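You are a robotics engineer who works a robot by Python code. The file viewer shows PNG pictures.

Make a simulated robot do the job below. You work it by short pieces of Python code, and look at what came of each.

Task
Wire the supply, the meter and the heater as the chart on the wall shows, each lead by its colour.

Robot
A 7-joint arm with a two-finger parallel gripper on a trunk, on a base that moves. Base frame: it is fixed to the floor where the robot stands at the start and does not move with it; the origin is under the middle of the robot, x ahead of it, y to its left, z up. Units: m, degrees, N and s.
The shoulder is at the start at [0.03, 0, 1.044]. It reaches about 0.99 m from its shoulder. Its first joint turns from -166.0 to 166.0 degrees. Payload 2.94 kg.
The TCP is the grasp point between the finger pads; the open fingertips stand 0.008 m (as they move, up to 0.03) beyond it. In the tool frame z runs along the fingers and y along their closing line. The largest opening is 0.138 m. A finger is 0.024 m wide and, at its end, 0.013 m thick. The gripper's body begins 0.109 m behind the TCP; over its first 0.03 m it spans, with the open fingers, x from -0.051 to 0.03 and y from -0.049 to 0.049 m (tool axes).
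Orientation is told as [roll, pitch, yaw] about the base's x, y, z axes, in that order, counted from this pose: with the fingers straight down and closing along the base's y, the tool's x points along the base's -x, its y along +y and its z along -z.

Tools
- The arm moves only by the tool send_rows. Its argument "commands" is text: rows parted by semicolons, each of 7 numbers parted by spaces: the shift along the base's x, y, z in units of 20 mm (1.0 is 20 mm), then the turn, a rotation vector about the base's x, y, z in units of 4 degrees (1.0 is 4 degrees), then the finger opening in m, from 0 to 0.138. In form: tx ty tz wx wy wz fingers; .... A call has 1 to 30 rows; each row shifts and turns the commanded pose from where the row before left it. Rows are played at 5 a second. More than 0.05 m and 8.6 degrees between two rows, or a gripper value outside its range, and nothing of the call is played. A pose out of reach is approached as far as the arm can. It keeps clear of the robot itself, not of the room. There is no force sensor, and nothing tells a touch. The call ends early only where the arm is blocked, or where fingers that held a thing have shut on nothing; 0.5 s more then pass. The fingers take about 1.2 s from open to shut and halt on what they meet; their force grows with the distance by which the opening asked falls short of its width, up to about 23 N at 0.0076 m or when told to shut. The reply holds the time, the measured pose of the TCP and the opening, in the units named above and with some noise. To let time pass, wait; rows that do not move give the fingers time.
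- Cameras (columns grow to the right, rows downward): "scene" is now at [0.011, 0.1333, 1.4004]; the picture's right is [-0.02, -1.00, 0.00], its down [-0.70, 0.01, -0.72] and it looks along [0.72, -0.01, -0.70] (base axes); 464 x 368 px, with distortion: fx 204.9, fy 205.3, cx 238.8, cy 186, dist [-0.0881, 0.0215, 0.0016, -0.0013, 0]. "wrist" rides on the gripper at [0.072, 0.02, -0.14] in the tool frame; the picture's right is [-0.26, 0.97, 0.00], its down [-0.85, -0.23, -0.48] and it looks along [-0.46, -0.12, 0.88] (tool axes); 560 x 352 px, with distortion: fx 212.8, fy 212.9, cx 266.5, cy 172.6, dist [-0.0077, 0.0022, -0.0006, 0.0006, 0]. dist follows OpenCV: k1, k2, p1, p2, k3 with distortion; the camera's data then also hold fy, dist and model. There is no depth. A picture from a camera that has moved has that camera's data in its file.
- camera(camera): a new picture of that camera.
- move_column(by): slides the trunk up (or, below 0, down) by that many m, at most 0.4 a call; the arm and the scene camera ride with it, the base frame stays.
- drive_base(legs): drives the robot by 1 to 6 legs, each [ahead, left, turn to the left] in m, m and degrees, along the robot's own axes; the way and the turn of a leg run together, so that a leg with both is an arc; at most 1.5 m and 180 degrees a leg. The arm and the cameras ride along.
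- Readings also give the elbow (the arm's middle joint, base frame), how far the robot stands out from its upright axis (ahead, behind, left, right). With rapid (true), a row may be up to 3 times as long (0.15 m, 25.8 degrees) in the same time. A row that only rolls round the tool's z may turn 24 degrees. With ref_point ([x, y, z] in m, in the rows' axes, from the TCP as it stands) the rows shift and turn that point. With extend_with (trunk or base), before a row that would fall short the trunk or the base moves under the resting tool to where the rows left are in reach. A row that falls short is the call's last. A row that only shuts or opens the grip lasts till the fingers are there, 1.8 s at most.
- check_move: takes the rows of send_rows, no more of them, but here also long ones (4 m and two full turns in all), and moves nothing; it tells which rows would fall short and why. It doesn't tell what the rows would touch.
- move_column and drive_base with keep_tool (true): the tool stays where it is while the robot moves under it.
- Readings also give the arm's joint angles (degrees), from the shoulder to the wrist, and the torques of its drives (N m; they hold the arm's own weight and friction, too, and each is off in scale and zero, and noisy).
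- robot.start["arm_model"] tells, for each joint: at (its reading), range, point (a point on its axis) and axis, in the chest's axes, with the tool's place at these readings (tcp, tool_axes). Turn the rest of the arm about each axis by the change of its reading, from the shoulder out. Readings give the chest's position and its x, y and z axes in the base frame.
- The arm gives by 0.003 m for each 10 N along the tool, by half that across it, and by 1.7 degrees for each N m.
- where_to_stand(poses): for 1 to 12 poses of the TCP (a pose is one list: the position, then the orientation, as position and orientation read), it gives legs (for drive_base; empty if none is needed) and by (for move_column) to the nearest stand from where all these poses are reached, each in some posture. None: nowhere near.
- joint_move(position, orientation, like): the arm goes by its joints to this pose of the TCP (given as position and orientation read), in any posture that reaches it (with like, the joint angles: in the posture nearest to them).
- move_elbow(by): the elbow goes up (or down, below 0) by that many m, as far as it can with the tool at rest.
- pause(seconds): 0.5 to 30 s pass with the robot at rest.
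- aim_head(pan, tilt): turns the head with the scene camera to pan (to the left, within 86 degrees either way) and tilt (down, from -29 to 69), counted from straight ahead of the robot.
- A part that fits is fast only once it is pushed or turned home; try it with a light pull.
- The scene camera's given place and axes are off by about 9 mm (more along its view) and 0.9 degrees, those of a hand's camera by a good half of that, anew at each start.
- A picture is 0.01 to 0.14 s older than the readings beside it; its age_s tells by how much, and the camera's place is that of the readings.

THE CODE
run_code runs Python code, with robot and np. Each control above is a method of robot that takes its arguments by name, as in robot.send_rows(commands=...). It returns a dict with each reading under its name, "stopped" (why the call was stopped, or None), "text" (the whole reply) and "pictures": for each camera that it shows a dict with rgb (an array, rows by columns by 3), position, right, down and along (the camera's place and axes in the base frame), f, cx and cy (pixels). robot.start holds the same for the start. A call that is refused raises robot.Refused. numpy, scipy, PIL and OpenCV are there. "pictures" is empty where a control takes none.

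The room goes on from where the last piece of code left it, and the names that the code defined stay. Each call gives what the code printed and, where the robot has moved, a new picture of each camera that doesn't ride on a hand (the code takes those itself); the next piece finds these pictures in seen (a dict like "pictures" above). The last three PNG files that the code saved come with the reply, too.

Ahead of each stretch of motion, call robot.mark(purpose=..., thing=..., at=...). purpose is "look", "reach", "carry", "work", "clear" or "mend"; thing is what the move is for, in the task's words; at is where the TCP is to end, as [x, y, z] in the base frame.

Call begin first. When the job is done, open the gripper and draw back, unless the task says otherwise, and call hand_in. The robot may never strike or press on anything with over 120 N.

Request:
begin()

```text
The code runs in /workdir/runs/start0.
clock: 0.0
position: [0.3403, 0.2498, 1.1826]
orientation: [0.0, 0.1, -0.1]
width: 0.1381
joint angles: [-34.1, 2.6, 4.8, 84.7, -0.2, 92.7, 38.9]
joint torques: [-1.18, -10.67, 0.16, -8.54, -0.04, 0.1, -0.1]
elbow: [0.0706, 0.0308, 1.4024]
trunk travel left (down, up): [-0.265, 0.189]
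robot x, y, heading: [-0.0005, 0.0004, 0.2]
stands out: [0.392, 0.283, 0.342, 0.283]
chest position: [0.0, -0.0006, 1.0444]
chest axes: [[1.0, 0.0, 0.0], [0.0, 1.0, 0.0], [0.0, 0.0, 1.0]]
head pan, tilt: [-1.1, 44.3]
at 0 s; pictures: scene
```

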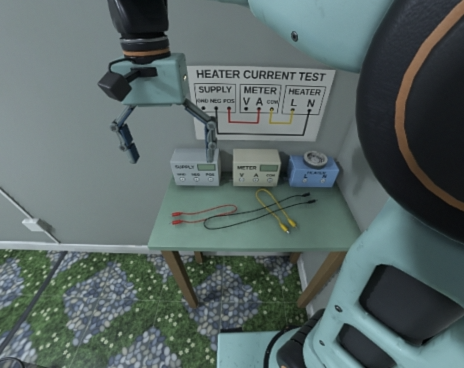

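```python
from PIL import Image
import cv2
print(robot.start.keys())
print(robot.start['arm_model'])
r=robot.camera(camera='scene')
p=r['pictures']['scene']
print({k:v for k,v in p.items() if k!='rgb'})
Image.fromarray(p['rgb']).crop((140,55,370,260)).resize((1380,1230),Image.LANCZOS).save('a.png')
r=robot.camera(camera='wrist')
w=r['pictures']['wrist']
print({k:v for k,v in w.items() if k!='rgb'})
Image.fromarray(w['rgb']).resize((1120,704),Image.LANCZOS).save('b.png')
```

```text
dict_keys(['stopped', 'text', 'clock', 'position', 'orientation', 'width', 'joint angles', 'joint torques', 'elbow', 'trunk travel left (down, up)', 'robot x, y, heading', 'stands out', 'chest position', 'chest axes', 'head pan, tilt', 'pictures', 'arm_model'])
{'at': [-34.07, 2.59, 4.83, 84.71, -0.22, 92.71, 38.89], 'range': [[-164.0, 164.0], [-84.0, 118.0], [-147.0, 147.0], [2.0, 147.0], [-164.0, 164.0], [-115.0, 115.0], [-172.0, 172.0]], 'point': [[0.03, 0.0, -0.14], [0.03, 0.0, 0.0], [0.0341, 0.0027, 0.1079], [0.0701, 0.0306, 0.3581], [0.156, 0.0997, 0.3975], [0.341, 0.2489, 0.4088], [0.341, 0.2489, 0.3388]], 'axis': [[0.0, 0.0, -1.0], [-0.5602, 0.8283, 0.0], [0.0374, 0.0253, 0.999], [-0.6279, 0.7783, 0.0038], [0.7775, 0.6271, 0.0473], [-0.6278, 0.7784, 0.0], [0.0001, 0.0, -1.0]], 'slides': [False, False, False, False, False, False, False], 'tcp': [0.341, 0.2489, 0.1368], 'tool_axes': [[-1.0, 0.0, -0.0001], [0.0, 1.0, 0.0], [0.0001, 0.0, -1.0]]}
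{'position': array([0.011 , 0.1333, 1.4004]), 'right': array([-0.0195, -0.9998,  0.    ]), 'down': array([-0.6986,  0.0137, -0.7154]), 'along': array([ 0.7152, -0.014 , -0.6987]), 'f': 204.9, 'cx': 238.8, 'cy': 186.0, 'fy': 205.3, 'dist': array([-0.0881,  0.0215,  0.0016, -0.0013,  0.    ]), 'model': 'radial', 'age_s': 0.099}
{'position': array([0.269 , 0.2681, 1.3212]), 'right': array([ 2.624e-01,  9.650e-01, -1.000e-04]), 'down': array([ 0.849 , -0.2308,  0.4752]), 'along': array([ 0.4586, -0.1247, -0.8799]), 'f': 212.8, 'cx': 266.5, 'cy': 172.6, 'fy': 212.9, 'dist': array([-0.0077,  0.0022, -0.0006,  0.0006,  0.    ]), 'model': 'radial', 'age_s': 0.118}
at 0 s; pictures: a.png, b.png
```

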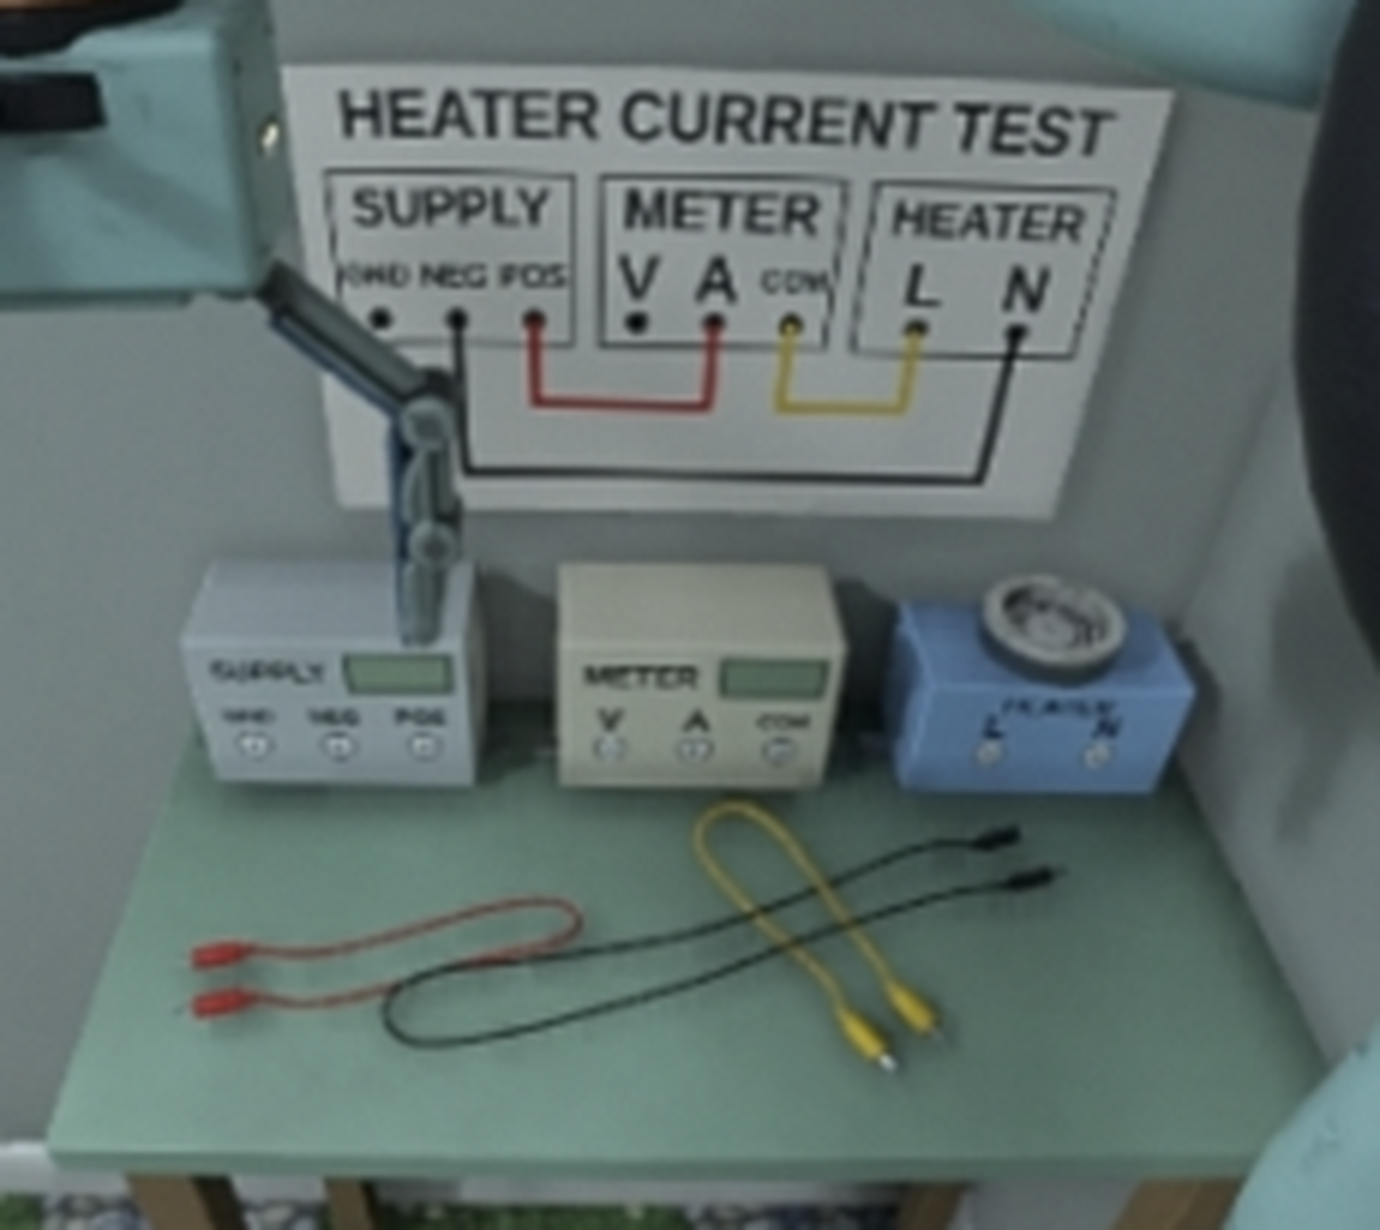

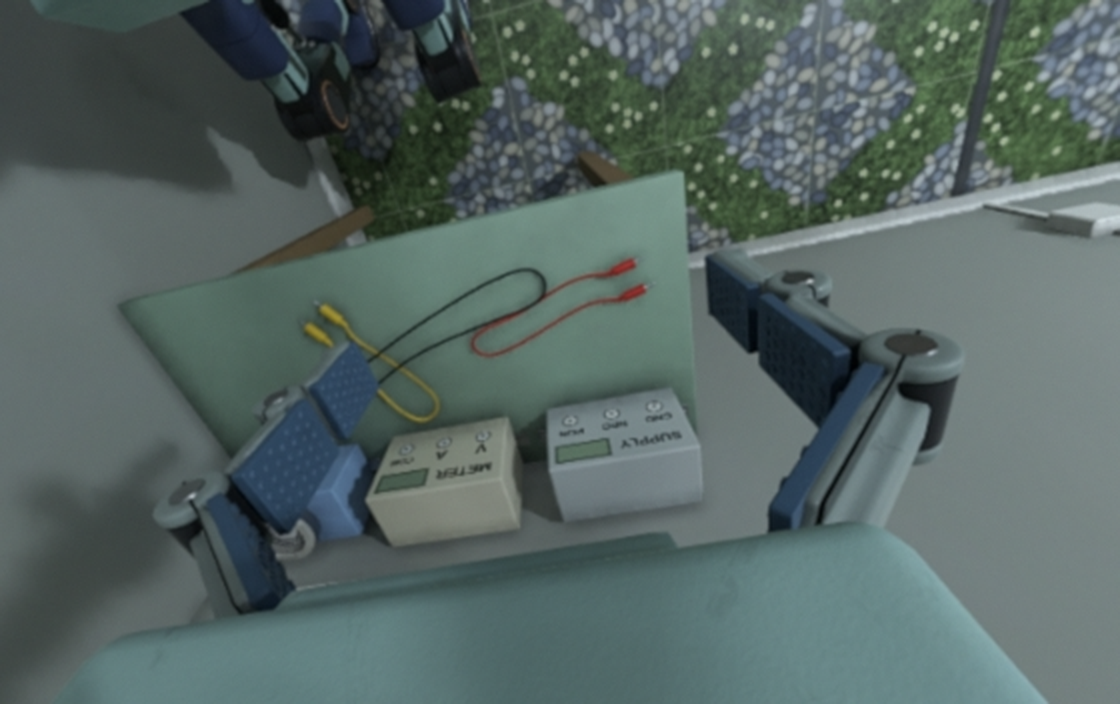

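```python
from scipy.spatial.transform import Rotation as Rot
def grab(cam,n=6):
    ps=[robot.camera(camera=cam) for i in range(n)]
    p=dict(ps[-1]['pictures'][cam])
    p['rgb']=np.mean([q['pictures'][cam]['rgb'].astype(float) for q in ps],0)
    for k in ['position','right','down','along']:
        p[k]=np.mean([q['pictures'][cam][k] for q in ps],0)
    p['reply']={k:v for k,v in ps[-1].items() if k!='pictures'}
    return p
def KK(p): return np.array([[p['f'],0,p['cx']],[0,p['fy'],p['cy']],[0,0,1.]])
def RR(p):
    M=np.array([p['right'],p['down'],p['along']]).T
    u,s,vt=np.linalg.svd(M); return u@vt
def ray(p,uv):
    x=cv2.undistortPointsIter(np.array([[uv]],float),KK(p),np.array(p['dist'],float),None,None,(3,100,1e-10))[0,0]
    d=RR(p)@np.array([x[0],x[1],1]); return np.array(p['position']),d/np.linalg.norm(d)
def proj(p,X):
    X=np.atleast_2d(np.array(X,float)); Y=(X-p['position'])@RR(p)
    return cv2.projectPoints(Y,np.zeros(3),np.zeros(3),KK(p),np.array(p['dist'],float))[0][:,0]
def tri(obs):
    A=np.zeros((3,3));b=np.zeros(3)
    for p,uv in obs:
        o,d=ray(p,uv);M=np.eye(3)-np.outer(d,d);A+=M;b+=M@o
    X=np.linalg.solve(A,b)
    return X,[np.round(proj(p,X)[0]-uv,1) for p,uv in obs]
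def onz(p,uv,z):
    o,d=ray(p,uv);return o+d*(z-o[2])/d[2]
def onx(p,uv,x):
    o,d=ray(p,uv);return o+d*(x-o[0])/d[0]
from PIL import ImageDraw
def show(p,box,s,name,grid=10,pts=None,gain=1.0):
    x0,y0,x1,y1=[int(v) for v in box]
    im=Image.fromarray(np.clip(p['rgb']*gain,0,255).astype(np.uint8)).crop((x0,y0,x1,y1)).resize((int((x1-x0)*s),int((y1-y0)*s)),Image.BICUBIC)
    d=ImageDraw.Draw(im)
    if grid:
        for x in range((x0//grid+1)*grid,x1,grid):
            X=(x-x0+.5)*s; d.line([(X,0),(X,8)],fill=(255,255,0)); d.text((X-8,9),str(x),fill=(255,255,0))
            for y in range((y0//grid+1)*grid,y1,grid):
                Y=(y-y0+.5)*s; d.ellipse([X-1,Y-1,X+1,Y+1],fill=(255,0,255))
        for y in range((y0//grid+1)*grid,y1,grid):
            Y=(y-y0+.5)*s; d.line([(0,Y),(8,Y)],fill=(255,255,0)); d.text((10,Y-5),str(y),fill=(255,255,0))
    if pts is not None:
        for u,v in pts:
            X=(u-x0+.5)*s;Y=(v-y0+.5)*s
            d.line([(X-5,Y),(X+5,Y)],fill=(0,255,255));d.line([(X,Y-5),(X,Y+5)],fill=(0,255,255))
    im.save(name)
S0=grab('scene',10);W0=grab('wrist',10)
print(S0['reply'])
show(S0,(160,140,260,240),12,'a.png')
show(S0,(250,140,350,240),12,'b.png')
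show(W0,(140,110,360,280),6,'c.png')
```

```text
{'stopped': None, 'text': 'taken', 'taken': ''}
at 0 s; pictures: a.png, b.png, c.png
```

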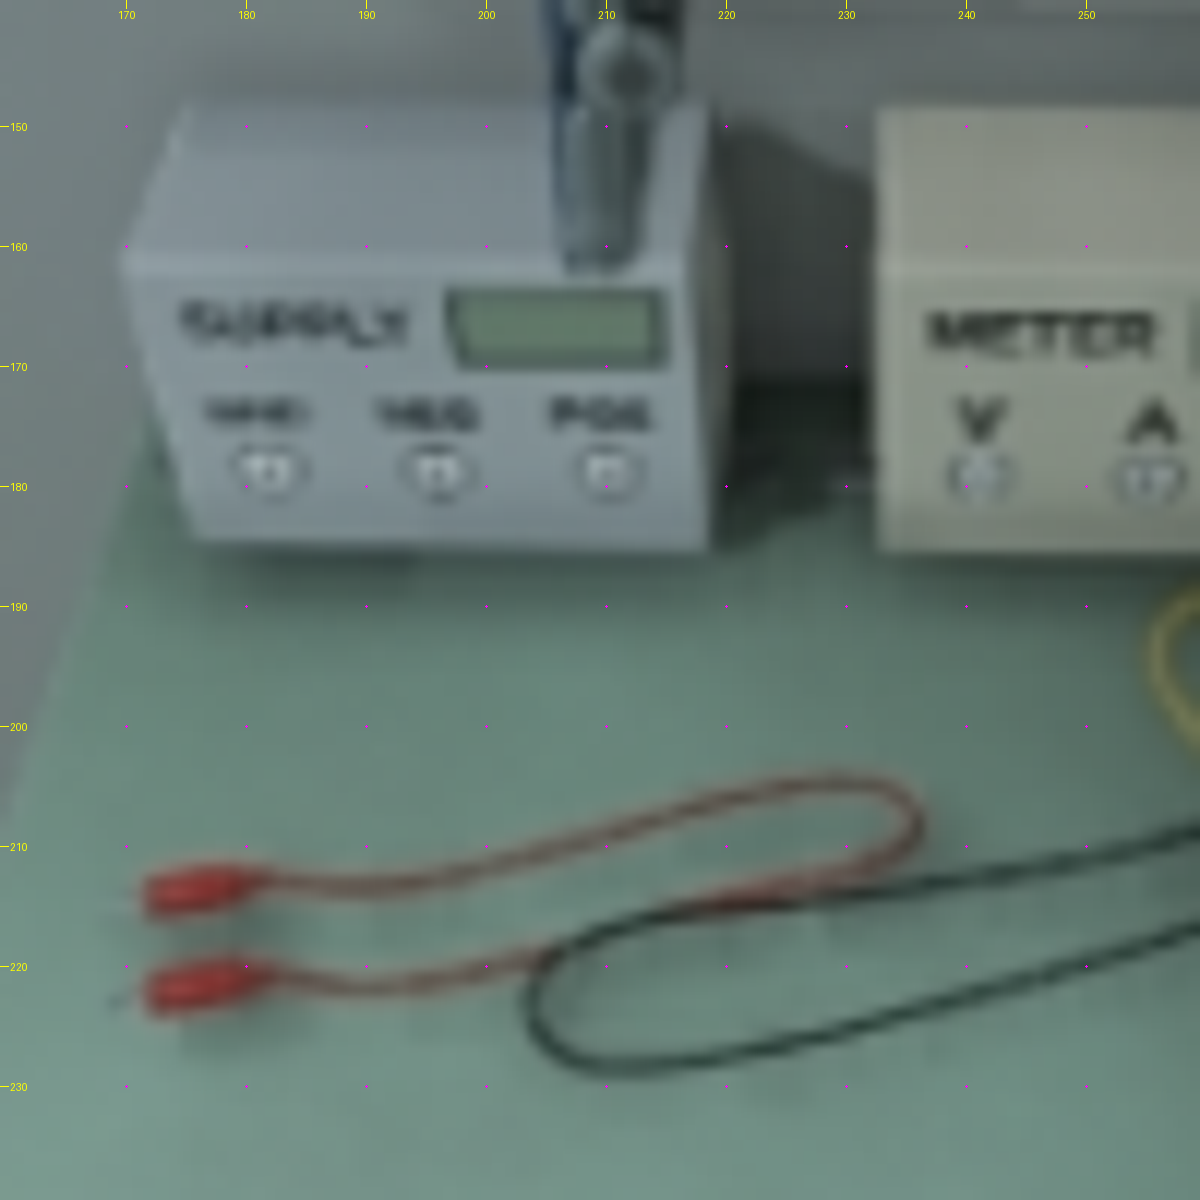

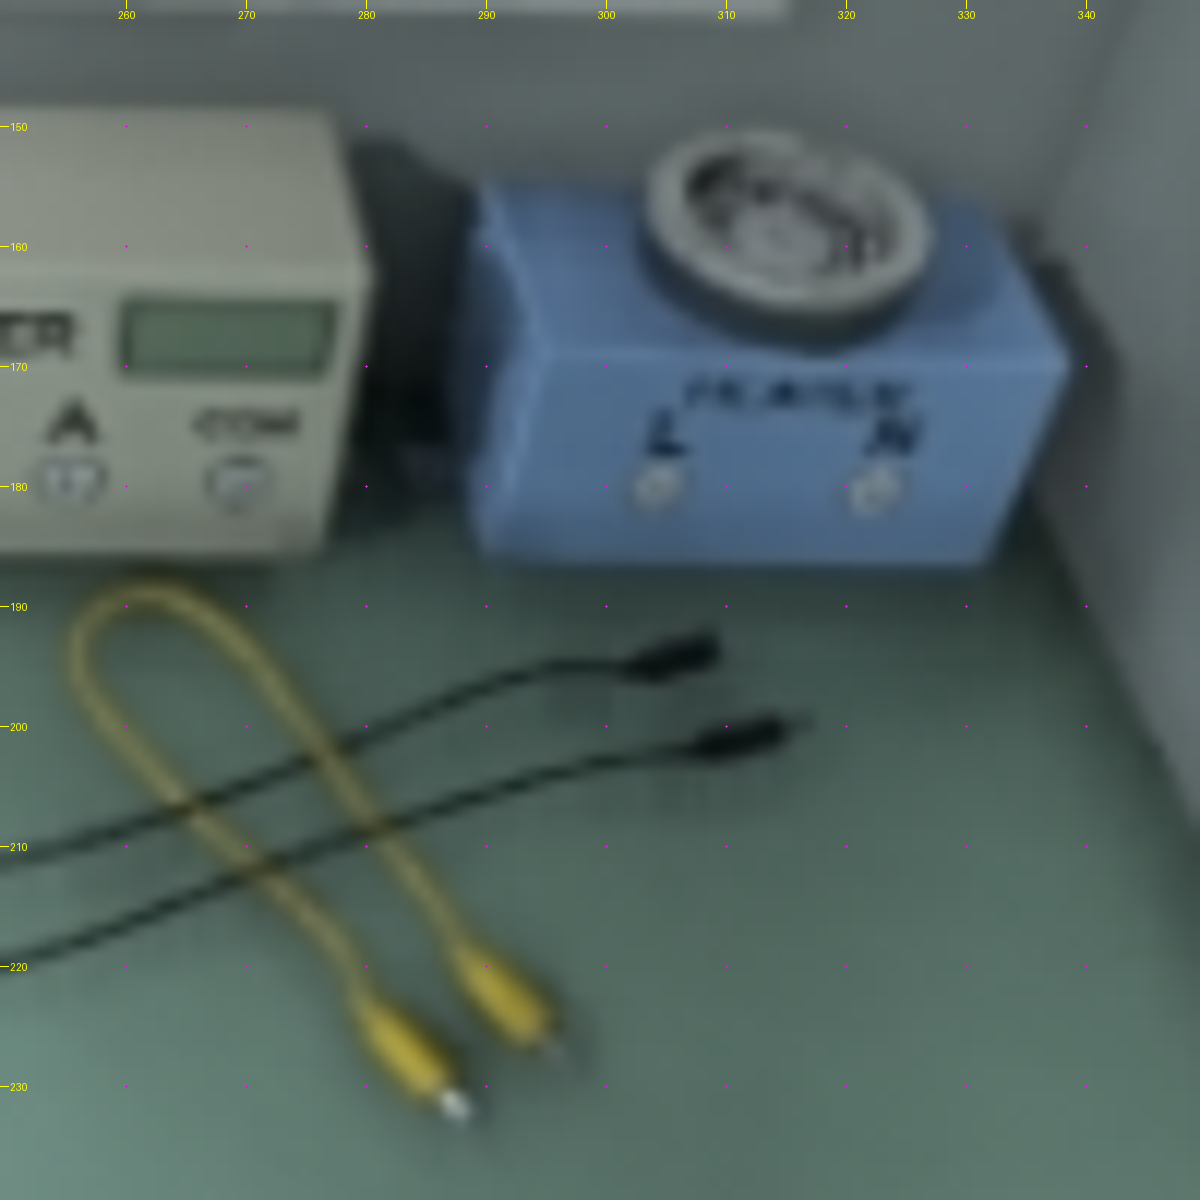

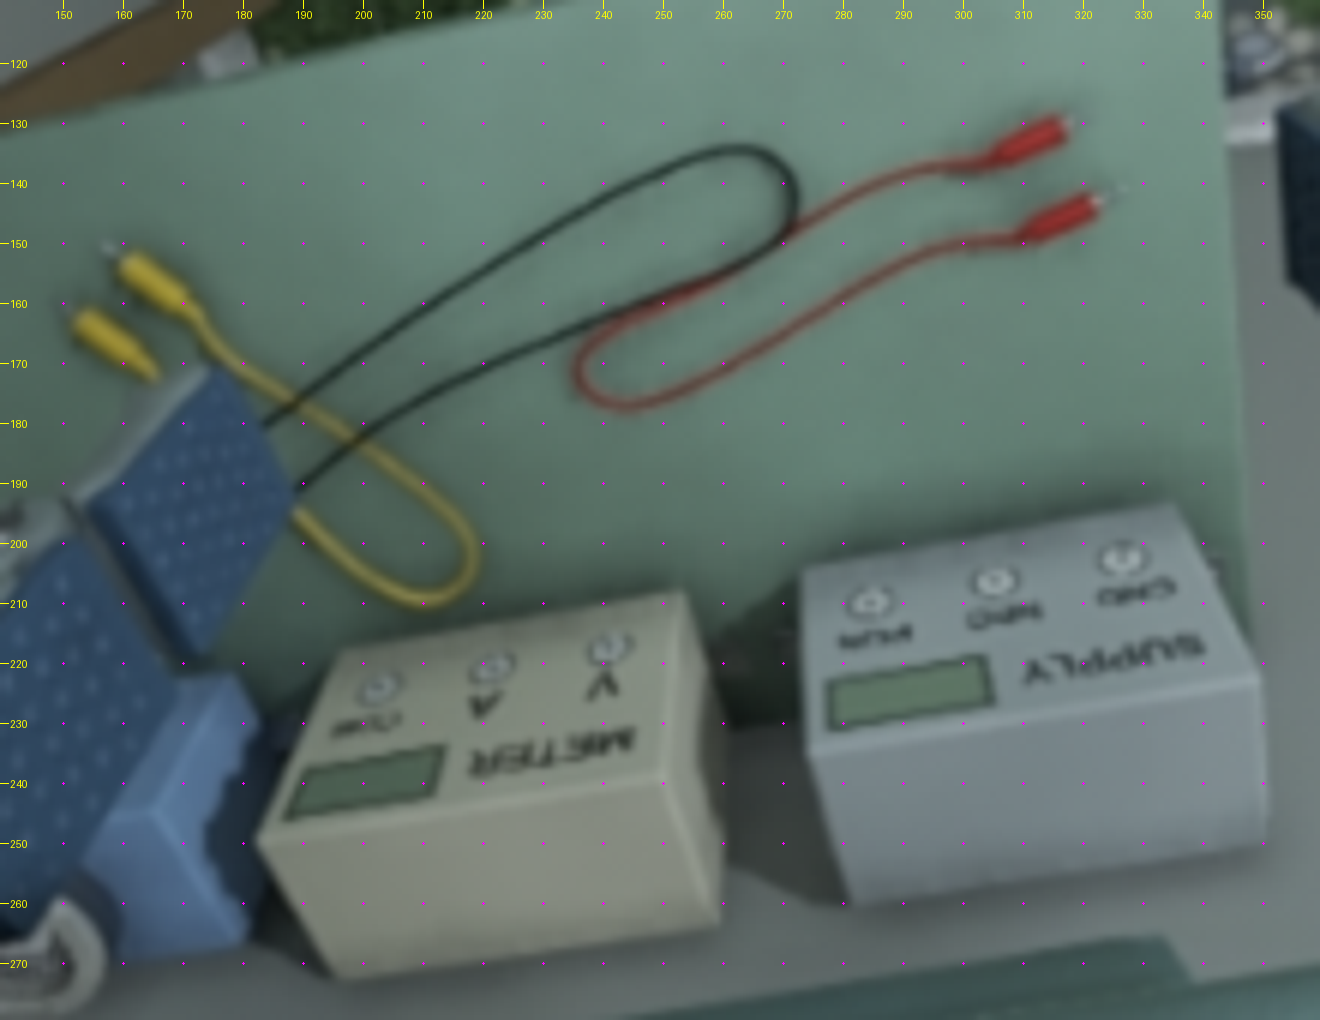

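```python
np.set_printoptions(precision=4,suppress=True,linewidth=150)
M0={'GND':((181.8,178.3),(326.5,202.5)),'NEG':((195.8,178.5),(305.3,206.2)),'POS':((210,178.5),(284.5,209.8)),
'V':((241.1,178.9),(241,217.6)),'A':((255.3,179.2),(221.5,220.8)),'COM':((269.3,179.6),(202.7,224.2)),
'r1':((175.7,213.7),(317,145.4)),'r2':((175.9,221.7),(311.8,132.6)),
'y1':((283.3,227.3),(164.7,156.3)),'y2':((291.9,222.9),(157.3,165.6)),
'sFLb':((175.7,184.5),(334.7,193.3)),'sFRb':((218.5,185.2),(273.2,204.4)),'sFLt':((169.6,161.4),(349.3,222.5)),'sFRt':((216.7,161.7),(274,234.6)),
'mFLb':((232.7,185.3),(253.3,207.8)),'mFRb':((276.3,185.5),(196.2,217.9)),'mFLt':((232.5,162),(250.5,238.6)),'mFRt':((280.5,162.3),(182.3,249.3)),
'mBLt':((232.7,148.3),(259.4,263.4)),'mBRt':((276.7,148.5),(195.3,272.8)),
'tabFL':((148,245.5),(341,85.7)),}
for k,(a,b) in M0.items(): print(k,*tri([(S0,a),(W0,b)]))
```

```text
GND [0.6348 0.343  0.851 ] [array([ 2.3, -2.1]), array([ 2.6, -3.9])]
NEG [0.6263 0.2849 0.8573] [array([ 2.1, -2.3]), array([ 2.3, -4.1])]
POS [0.6197 0.2281 0.8623] [array([ 1.9, -2.4]), array([ 2., -4.])]
V [0.6137 0.1067 0.8635] [array([ 1.5, -2.4]), array([ 1.6, -3.8])]
A [0.6096 0.0515 0.8646] [array([ 1.3, -2.4]), array([ 1.5, -3.8])]
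COM [ 0.6073 -0.0034  0.8643] [array([ 1.3, -2.5]), array([ 1.6, -3.9])]
r1 [0.4922 0.351  0.7976] [array([ 2.5, -1.5]), array([ 2.9, -3. ])]
r2 [0.455  0.3433 0.7977] [array([ 2.5, -1.4]), array([ 2.9, -3. ])]
y1 [ 0.4066 -0.0302  0.8272] [array([ 1.7, -2.2]), array([ 1.9, -3.2])]
y2 [ 0.4265 -0.0641  0.8232] [array([ 1.5, -2.2]), array([ 1.8, -3.1])]
sFLb [0.6414 0.3768 0.8103] [array([ 2.5, -2. ]), array([ 2.9, -3.8])]
sFRb [0.6239 0.1972 0.8214] [array([ 1.8, -2.4]), array([ 1.9, -3.9])]
sFLt [0.6385 0.3746 0.9351] [array([ 2.4, -2.3]), array([ 2.8, -4.6])]
sFRt [0.6137 0.1964 0.9502] [array([ 1.6, -2.7]), array([ 1.7, -4.7])]
mFLb [0.6167 0.1395 0.8268] [array([ 1.7, -2.4]), array([ 1.8, -3.9])]
mFRb [ 0.6094 -0.0358  0.8276] [array([ 1.2, -2.1]), array([ 1.4, -3.2])]
mFLt [0.6124 0.1394 0.9491] [array([ 1.4, -2.7]), array([ 1.6, -4.7])]
mFRt [ 0.6064 -0.0343  0.9482] [array([ 0.9, -2.3]), array([ 1.4, -3.7])]
mBLt [0.6853 0.1395 0.9607] [array([ 1.1, -2.8]), array([ 1.1, -4.9])]
mBRt [ 0.6807 -0.0301  0.9595] [array([ 0.8, -2.4]), array([ 1.2, -4.1])]
tabFL [0.3698 0.4314 0.7737] [array([ 2.1, -0.7]), array([ 2.6, -2.1])]
at 0 s; pictures: none, as the robot has not moved
```

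```python
R0=np.diag([-1.,1,-1])
def Rtool(o): return Rot.from_euler('xyz',o,degrees=True).as_matrix()@R0
st=robot.start
P=np.array(st['position']);Rt=Rtool(st['orientation'])
print((W0['position']-P)@Rt, Rt.T@RR(W0))
tips=np.array([[sx*.012,sy*.069,.008] for sx in(-1,1) for sy in(-1,1)])
tw=P+tips@Rt.T
show(W0,(70,150,210,310),7,'a.png',pts=proj(W0,tw),gain=1.3)
show(W0,(340,110,490,280),7,'b.png',pts=proj(W0,tw),gain=1.3)
show(S0,(90,40,230,180),8,'c.png',pts=proj(S0,np.vstack([tw,W0['position']])),gain=1.3)
```

```text
[ 0.0716  0.0182 -0.1385] [[-0.2607 -0.8486 -0.4603]
 [ 0.9654 -0.2293 -0.1239]
 [-0.0004 -0.4767  0.8791]]
at 0 s; pictures: a.png, b.png, c.png
```

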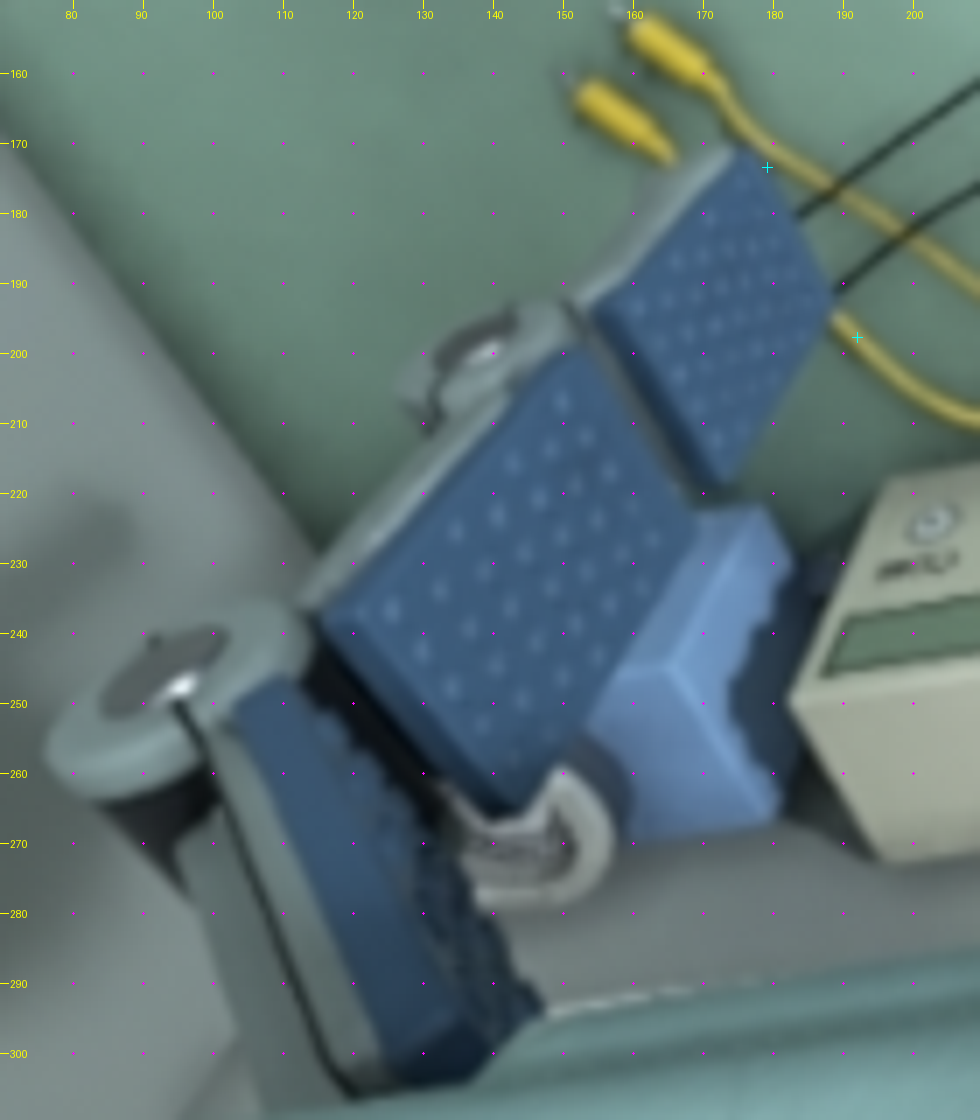

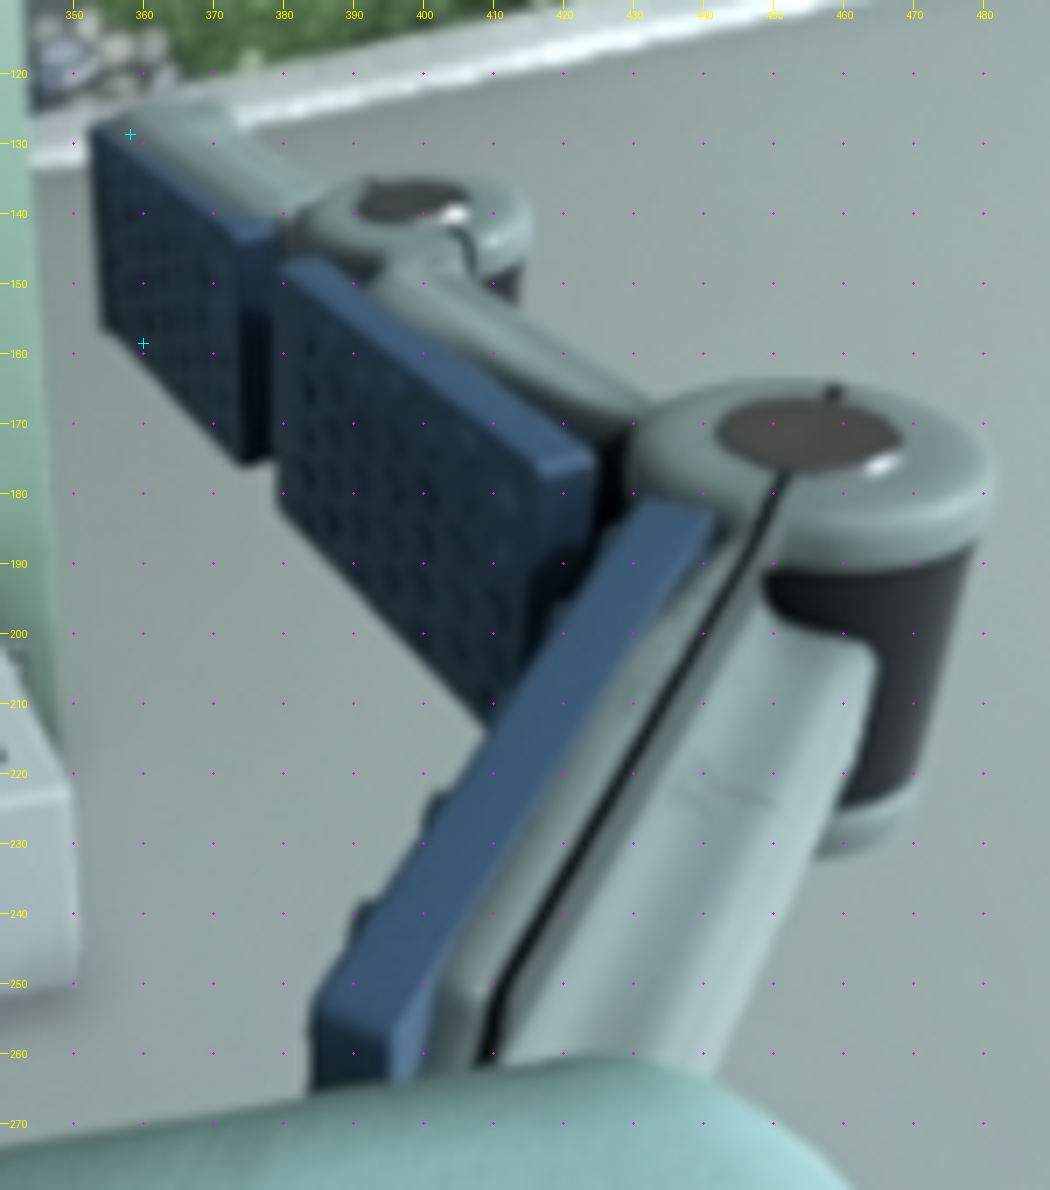

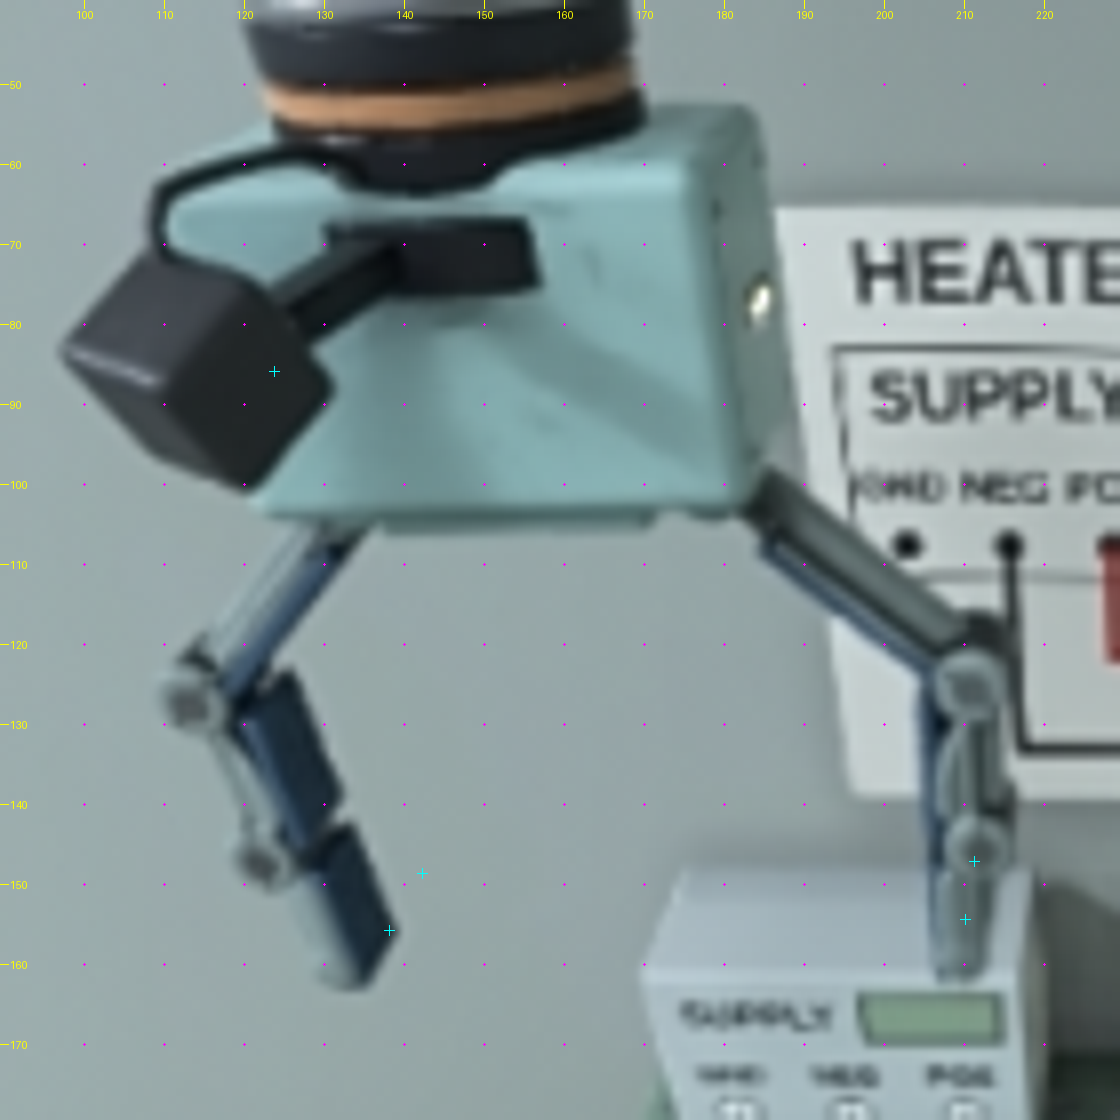

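```python
from scipy.optimize import least_squares
for i in range(3):
    q=robot.camera(camera='wrist')['pictures']['wrist'];print(q['position'],q['along'],q['right'])
def corr(p,d):
    q=dict(p);R=RR(p);q['position']=p['position']+R@d[:3]
    R2=R@Rot.from_rotvec(d[3:]).as_matrix();q['right'],q['down'],q['along']=R2.T
    return q
am=robot.start['arm_model']
Rt0=np.array(am['tool_axes']).T
RCT=Rt0.T@RR(W0); PCT=np.array([.072,.02,-.14]); print(RCT)
def toolpose(p):
    R=RR(p)@RCT.T; return p['position']-R@PCT,R
P,Rt=toolpose(W0);print(P)
tipsW=[([.012,-.069,.008],(175.6,170.5)),([-.012,-.069,.008],(188.6,193.5)),([.012,.069,.008],(352.3,127.6)),([-.012,.069,.008],(354,156.5))]
tipsS=[([.012,.069,.008],(135,162.8)),([-.012,.069,.008],(138.8,156)),([.012,-.069,.008],(206.3,162))]
names=list(M0)
def res(x):
    dw,ds=x[:6],x[6:12];X=dict(zip(names,x[12:].reshape(-1,3)))
    w=corr(W0,dw);s=corr(S0,ds);r=[]
    A=np.array([X[k] for k in names])
    r+=list(((proj(s,A)-[M0[k][0] for k in names])/.4).ravel());r+=list(((proj(w,A)-[M0[k][1] for k in names])/.4).ravel())
    for t,uv in tipsW: r+=list((proj(w,P+Rt@t)[0]-uv)/1.)
    for t,uv in tipsS: r+=list((proj(s,P+Rt@t)[0]-uv)/1.)
    r+=list(dw[:3]/.003)+list(dw[3:]/.006)+list(ds[:3]/.007)+list(ds[3:]/.012)
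    for grp in (['GND','NEG','POS','V','A','COM'],['r1','r2','y1','y2'],['sFLb','sFRb','mFLb','mFRb'],['sFLt','sFRt'],['mFLt','mFRt','mBLt','mBRt']):
        z=np.array([X[k][2] for k in grp]);r+=list((z-z.mean())/.0005)
    for b in('sFL','sFR','mFL','mFR'): r+=list((X[b+'b']-X[b+'t'])[:2]/.001)
    return np.array(r)
x0=np.r_[np.zeros(12),np.array([tri([(S0,M0[k][0]),(W0,M0[k][1])])[0] for k in names]).ravel()]
sol=least_squares(res,x0,loss='soft_l1',x_scale=.01)
DW,DS=sol.x[:6],sol.x[6:12];print(DW,DS,sol.cost)
for k,v in zip(names,sol.x[12:].reshape(-1,3)):print(k,v)
print(np.round(sol.fun[84:110],1))
```

```text
[0.269  0.2681 1.3212] [ 0.4586 -0.1247 -0.8799] [ 0.2624  0.965  -0.0001]
[0.269  0.2681 1.3212] [ 0.4586 -0.1247 -0.8799] [ 0.2624  0.965  -0.0001]
[0.269  0.2681 1.3212] [ 0.4586 -0.1247 -0.8799] [ 0.2624  0.965  -0.0001]
[[-0.2624 -0.8491 -0.4585]
 [ 0.965  -0.2308 -0.1247]
 [ 0.0001 -0.4751  0.8799]]
[0.341  0.2481 1.1812]
[ 0.0022  0.0021 -0.0004 -0.0013  0.     -0.0087] [ 0.0023 -0.0091 -0.005   0.0094  0.019   0.0026] 10.21452364283961
GND [0.6525 0.3381 0.8464]
NEG [0.6502 0.2796 0.8464]
POS [0.6481 0.2209 0.8464]
V [0.644  0.0933 0.8464]
A [0.6411 0.0346 0.8464]
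COM [ 0.639  -0.0235  0.8464]
r1 [0.4937 0.3414 0.8136]
r2 [0.4571 0.334  0.8136]
y1 [ 0.4229 -0.0479  0.8137]
y2 [ 0.4422 -0.0812  0.8136]
sFLb [0.6556 0.3708 0.8091]
sFRb [0.6486 0.1883 0.8091]
sFLt [0.6556 0.3709 0.9329]
sFRt [0.6485 0.1881 0.9328]
mFLb [0.6462 0.1276 0.8091]
mFRb [ 0.6396 -0.0567  0.8091]
mFLt [0.6463 0.1276 0.933 ]
mFRt [ 0.6396 -0.0566  0.9329]
mBLt [0.7406 0.1246 0.933 ]
mBRt [ 0.7344 -0.0607  0.933 ]
tabFL [0.3687 0.4163 0.803 ]
[ 0.2 -0.2 -0.1  1.  -0.2 -0.5  0.3  0.3 -0.1  0.5  0.  -0.1  0.1 -0.1  0.7  0.7 -0.1 -0.2  0.  -1.5  0.3 -1.3 -0.7  0.8  1.6  0.2]
at 0 s; pictures: none, as the robot has not moved
```

```python
s=corr(S0,DS)
for k,uv in {'b1 back':(301.5,195),'b1 front':(309.3,193.6),'b2 back':(307.3,201.9),'b2 front':(315,200.2),'b2tip':(317.5,199.5)}.items(): print(k,onz(s,uv,.813))
for k,uv in {'L':(304.3,180),'N':(322.4,180.4)}.items(): print(k,onz(s,uv,.8464))
for k,uv in {'hFL':(289.5,186.2),'hFR':(331.5,186.5),'tabR':(349.5,209),'tabR2':(336,182)}.items(): print(k,onz(s,uv,.807))
print(onx(s,(338.5,169.3),.628),onx(s,(316,165.5),.64))
def ortho(p,z,xr,yr,res=.001,name='a.png',gain=1.3,step=.05):
    xs=np.arange(xr[1],xr[0],-res);ys=np.arange(yr[1],yr[0],-res)
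    X,Y=np.meshgrid(xs,ys,indexing='ij');pts=np.c_[X.ravel(),Y.ravel(),np.full(X.size,z)]
    uv=fproj(p,pts).reshape(X.shape+(2,)).astype(np.float32)
    im=cv2.remap(p['rgb'].astype(np.float32),uv[...,0],uv[...,1],cv2.INTER_CUBIC)
    I=Image.fromarray(np.clip(im*gain,0,255).astype(np.uint8));d=ImageDraw.Draw(I)
    for x in np.arange(np.ceil(xr[0]/step)*step,xr[1],step):
        d.text((2,(xr[1]-x)/res-5),'%.3f'%x,fill=(255,255,0))
        for y in np.arange(np.ceil(yr[0]/step)*step,yr[1],step):
            u,v=(yr[1]-y)/res,(xr[1]-x)/res;d.ellipse([u-1.5,v-1.5,u+1.5,v+1.5],fill=(255,0,255))
    for y in np.arange(np.ceil(yr[0]/step)*step,yr[1],step): d.text(((yr[1]-y)/res-12,2),'%.3f'%y,fill=(255,255,0))
    I.save(name);return im
def fproj(p,X):
    Y=(np.atleast_2d(X)-p['position'])@RR(p);x=Y[:,0]/Y[:,2];y=Y[:,1]/Y[:,2];r=x*x+y*y
    k1,k2,p1,p2,k3=p['dist'];c=1+k1*r+k2*r*r
    return np.c_[p['f']*(x*c+2*p1*x*y+p2*(r+2*x*x))+p['cx'],p['fy']*(y*c+p1*(r+2*y*y)+2*p2*x*y)+p['cy']]
ortho(s,.81,(.3,.8),(-.4,.48),.00065);
```

```text
b1 back [ 0.5779 -0.152   0.813 ]
b1 front [ 0.5849 -0.187   0.813 ]
b2 back [ 0.5398 -0.1658  0.813 ]
b2 front [ 0.5479 -0.2     0.813 ]
b2tip [ 0.5513 -0.2115  0.813 ]
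L [ 0.6317 -0.1705  0.8464]
N [ 0.6279 -0.248   0.8464]
hFL [ 0.6367 -0.1157  0.807 ]
hFR [ 0.6308 -0.3024  0.807 ]
tabR [ 0.5027 -0.3299  0.807 ]
tabR2 [ 0.6591 -0.3343  0.807 ]
[ 0.628  -0.2983  0.9058] [ 0.64   -0.2047  0.9162]
at 0 s; pictures: a.png
```

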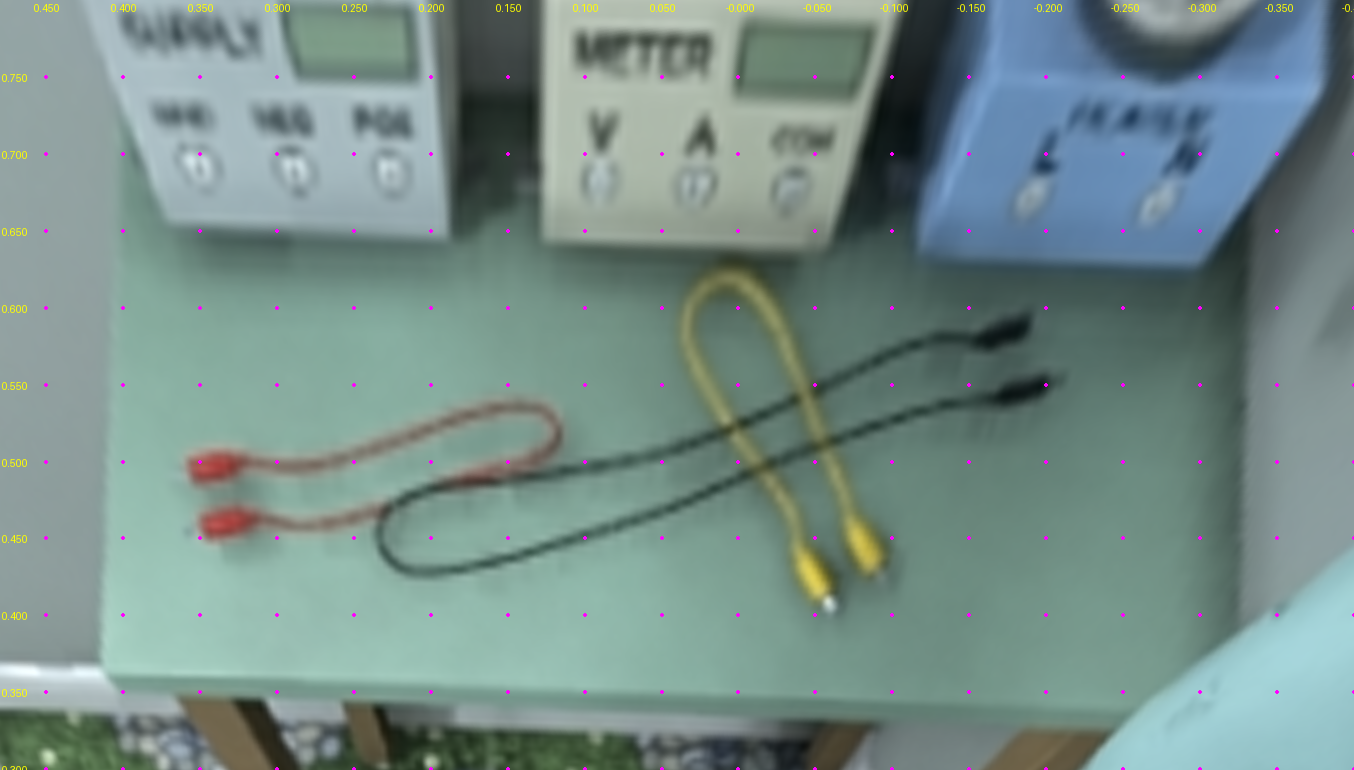

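```python
from scipy.interpolate import PchipInterpolator
def cur():
    p=robot.camera(camera='wrist')['pictures']['wrist'];P,R=toolpose(p)
    return P,Rot.from_matrix(R@R0).as_euler('xyz',degrees=True)
CMD=np.r_[cur()[0],0.0,0.138]   # x y z yaw opening
def plan(wps,v=.04,w=8.2,nmin=2):
    W=np.vstack([CMD]+[np.array(q,float) for q in wps])
    d=np.maximum(np.maximum(np.linalg.norm(np.diff(W[:,:3],axis=0),axis=1)/v,abs(np.diff(W[:,3]))/w),1e-3)
    t=np.r_[0,np.cumsum(d)];f=PchipInterpolator(t,W)
    D=f(np.linspace(0,t[-1],800))
    c=np.r_[0,np.cumsum(np.maximum(np.maximum(np.linalg.norm(np.diff(D[:,:3],axis=0),axis=1)/v,abs(np.diff(D[:,3]))/w),1e-9))]
    n=nmin
    while True:
        k=np.arange(n);prof=np.minimum(1,np.minimum((k+1)/3,(n-k)/3.5))
        if prof.sum()>=c[-1]:break
        n+=1
    u=np.r_[0,np.cumsum(prof)]/prof.sum()*c[-1]
    return np.array([np.interp(u,c,D[:,i]) for i in range(5)]).T
def rows(Q):
    return ';'.join('%.4f %.4f %.4f 0 0 %.4f %.4f'%(*((b-a)[:3]/.02),(b-a)[3]/4,b[4]) for a,b in zip(Q[:-1],Q[1:]))
def play(Q):
    global CMD,LAST
    for i in range(0,len(Q)-1,30):
        q=Q[i:i+31];r=robot.send_rows(commands=rows(q));CMD=q[-1].copy();LAST=r
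        if r['stopped']:print('STOPPED',r['text']);break
    P,o=cur()
    print('t',r['clock'],'cmd',CMD,'is',P,np.round(o,2),'w',r['width'],'\n  q',r['joint angles'],'tq',r['joint torques'],'elbow',r['elbow'],'chest',r['chest position'])
    return r
def go(*wps,**k): return play(plan(wps,**k))
Q=plan([[.50,-.08,1.01,-52,.05],[.544,-.183,.90,-77,.028],[.544,-.183,.835,-77,.028]])
print(len(Q),robot.check_move(commands=rows(Q))['text'])
robot.mark(purpose='reach',thing='black lead, first plug',at=[.544,-.183,.835])
go([.50,-.08,1.01,-52,.05])
W1=grab('wrist');S1=grab('scene')
show(W1,(0,0,560,352),2.5,'a.png',grid=20)
```

```text
20 every row is in reach
t 4.5 cmd [  0.5   -0.08   1.01 -52.     0.05] is [ 0.5006 -0.0784  1.01  ] [ -0.03  -0.04 -51.9 ] w 0.05 
  q [26.9, 18.1, 21.6, 94.4, -7.1, 68.9, 48.4] tq [-1.78, -14.56, 1.38, -8.28, -0.15, -0.01, -0.12] elbow [0.1617, -0.0523, 1.3749] chest [-0.0001, -0.0005, 1.0442]
at 5 s; pictures: scene, a.png
```

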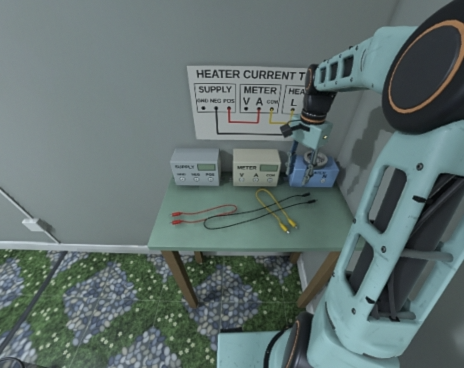

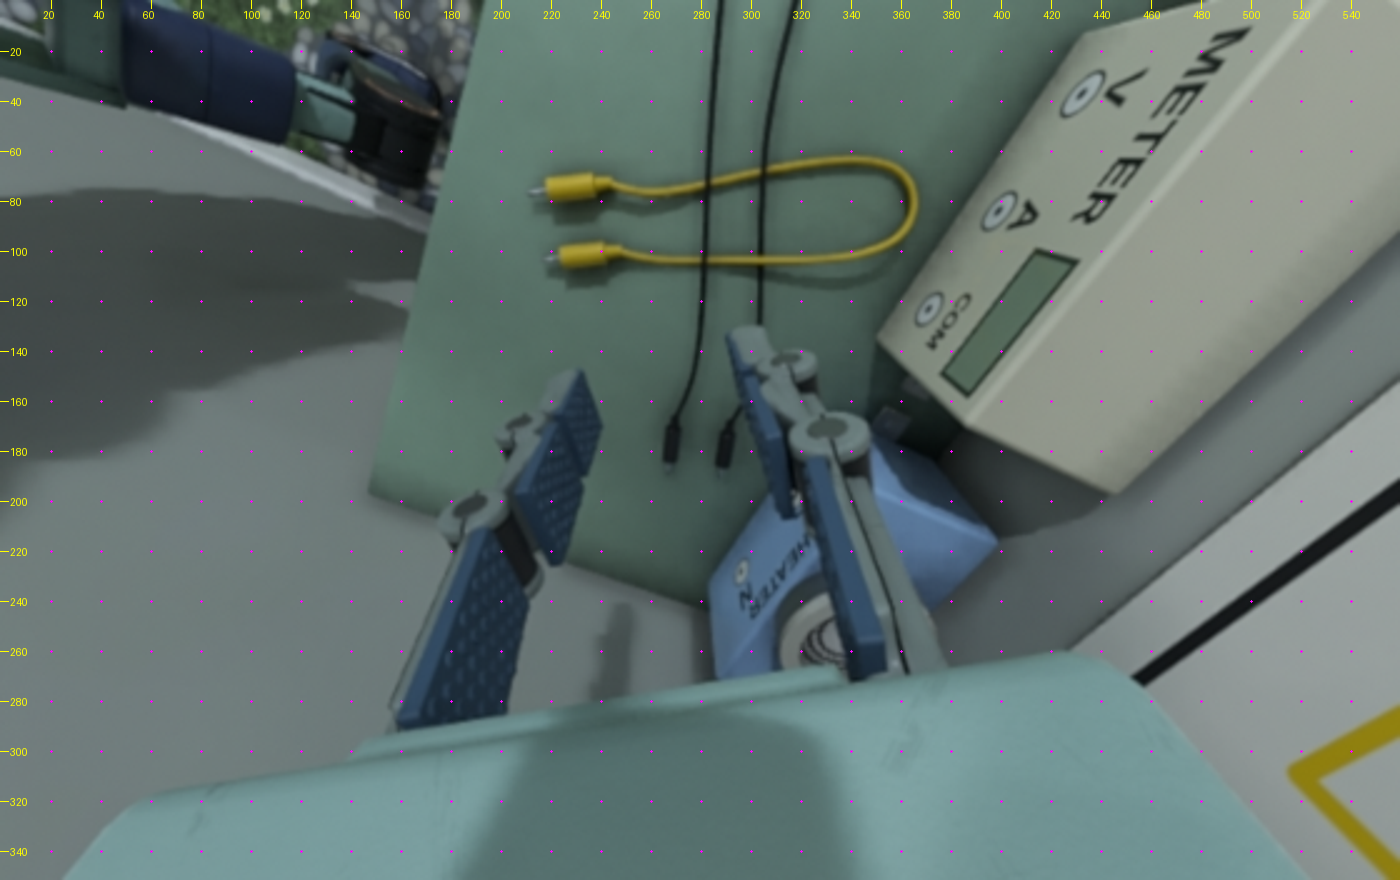

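```python
show(W1,(340,0,480,210),6,'a.png',gain=1.2)
show(W1,(200,120,320,250),10,'b.png',gain=1.5)
show(W1,(200,50,280,120),14,'c.png',gain=1.3)
```

```text
at 5 s; pictures: a.png, b.png, c.png
```

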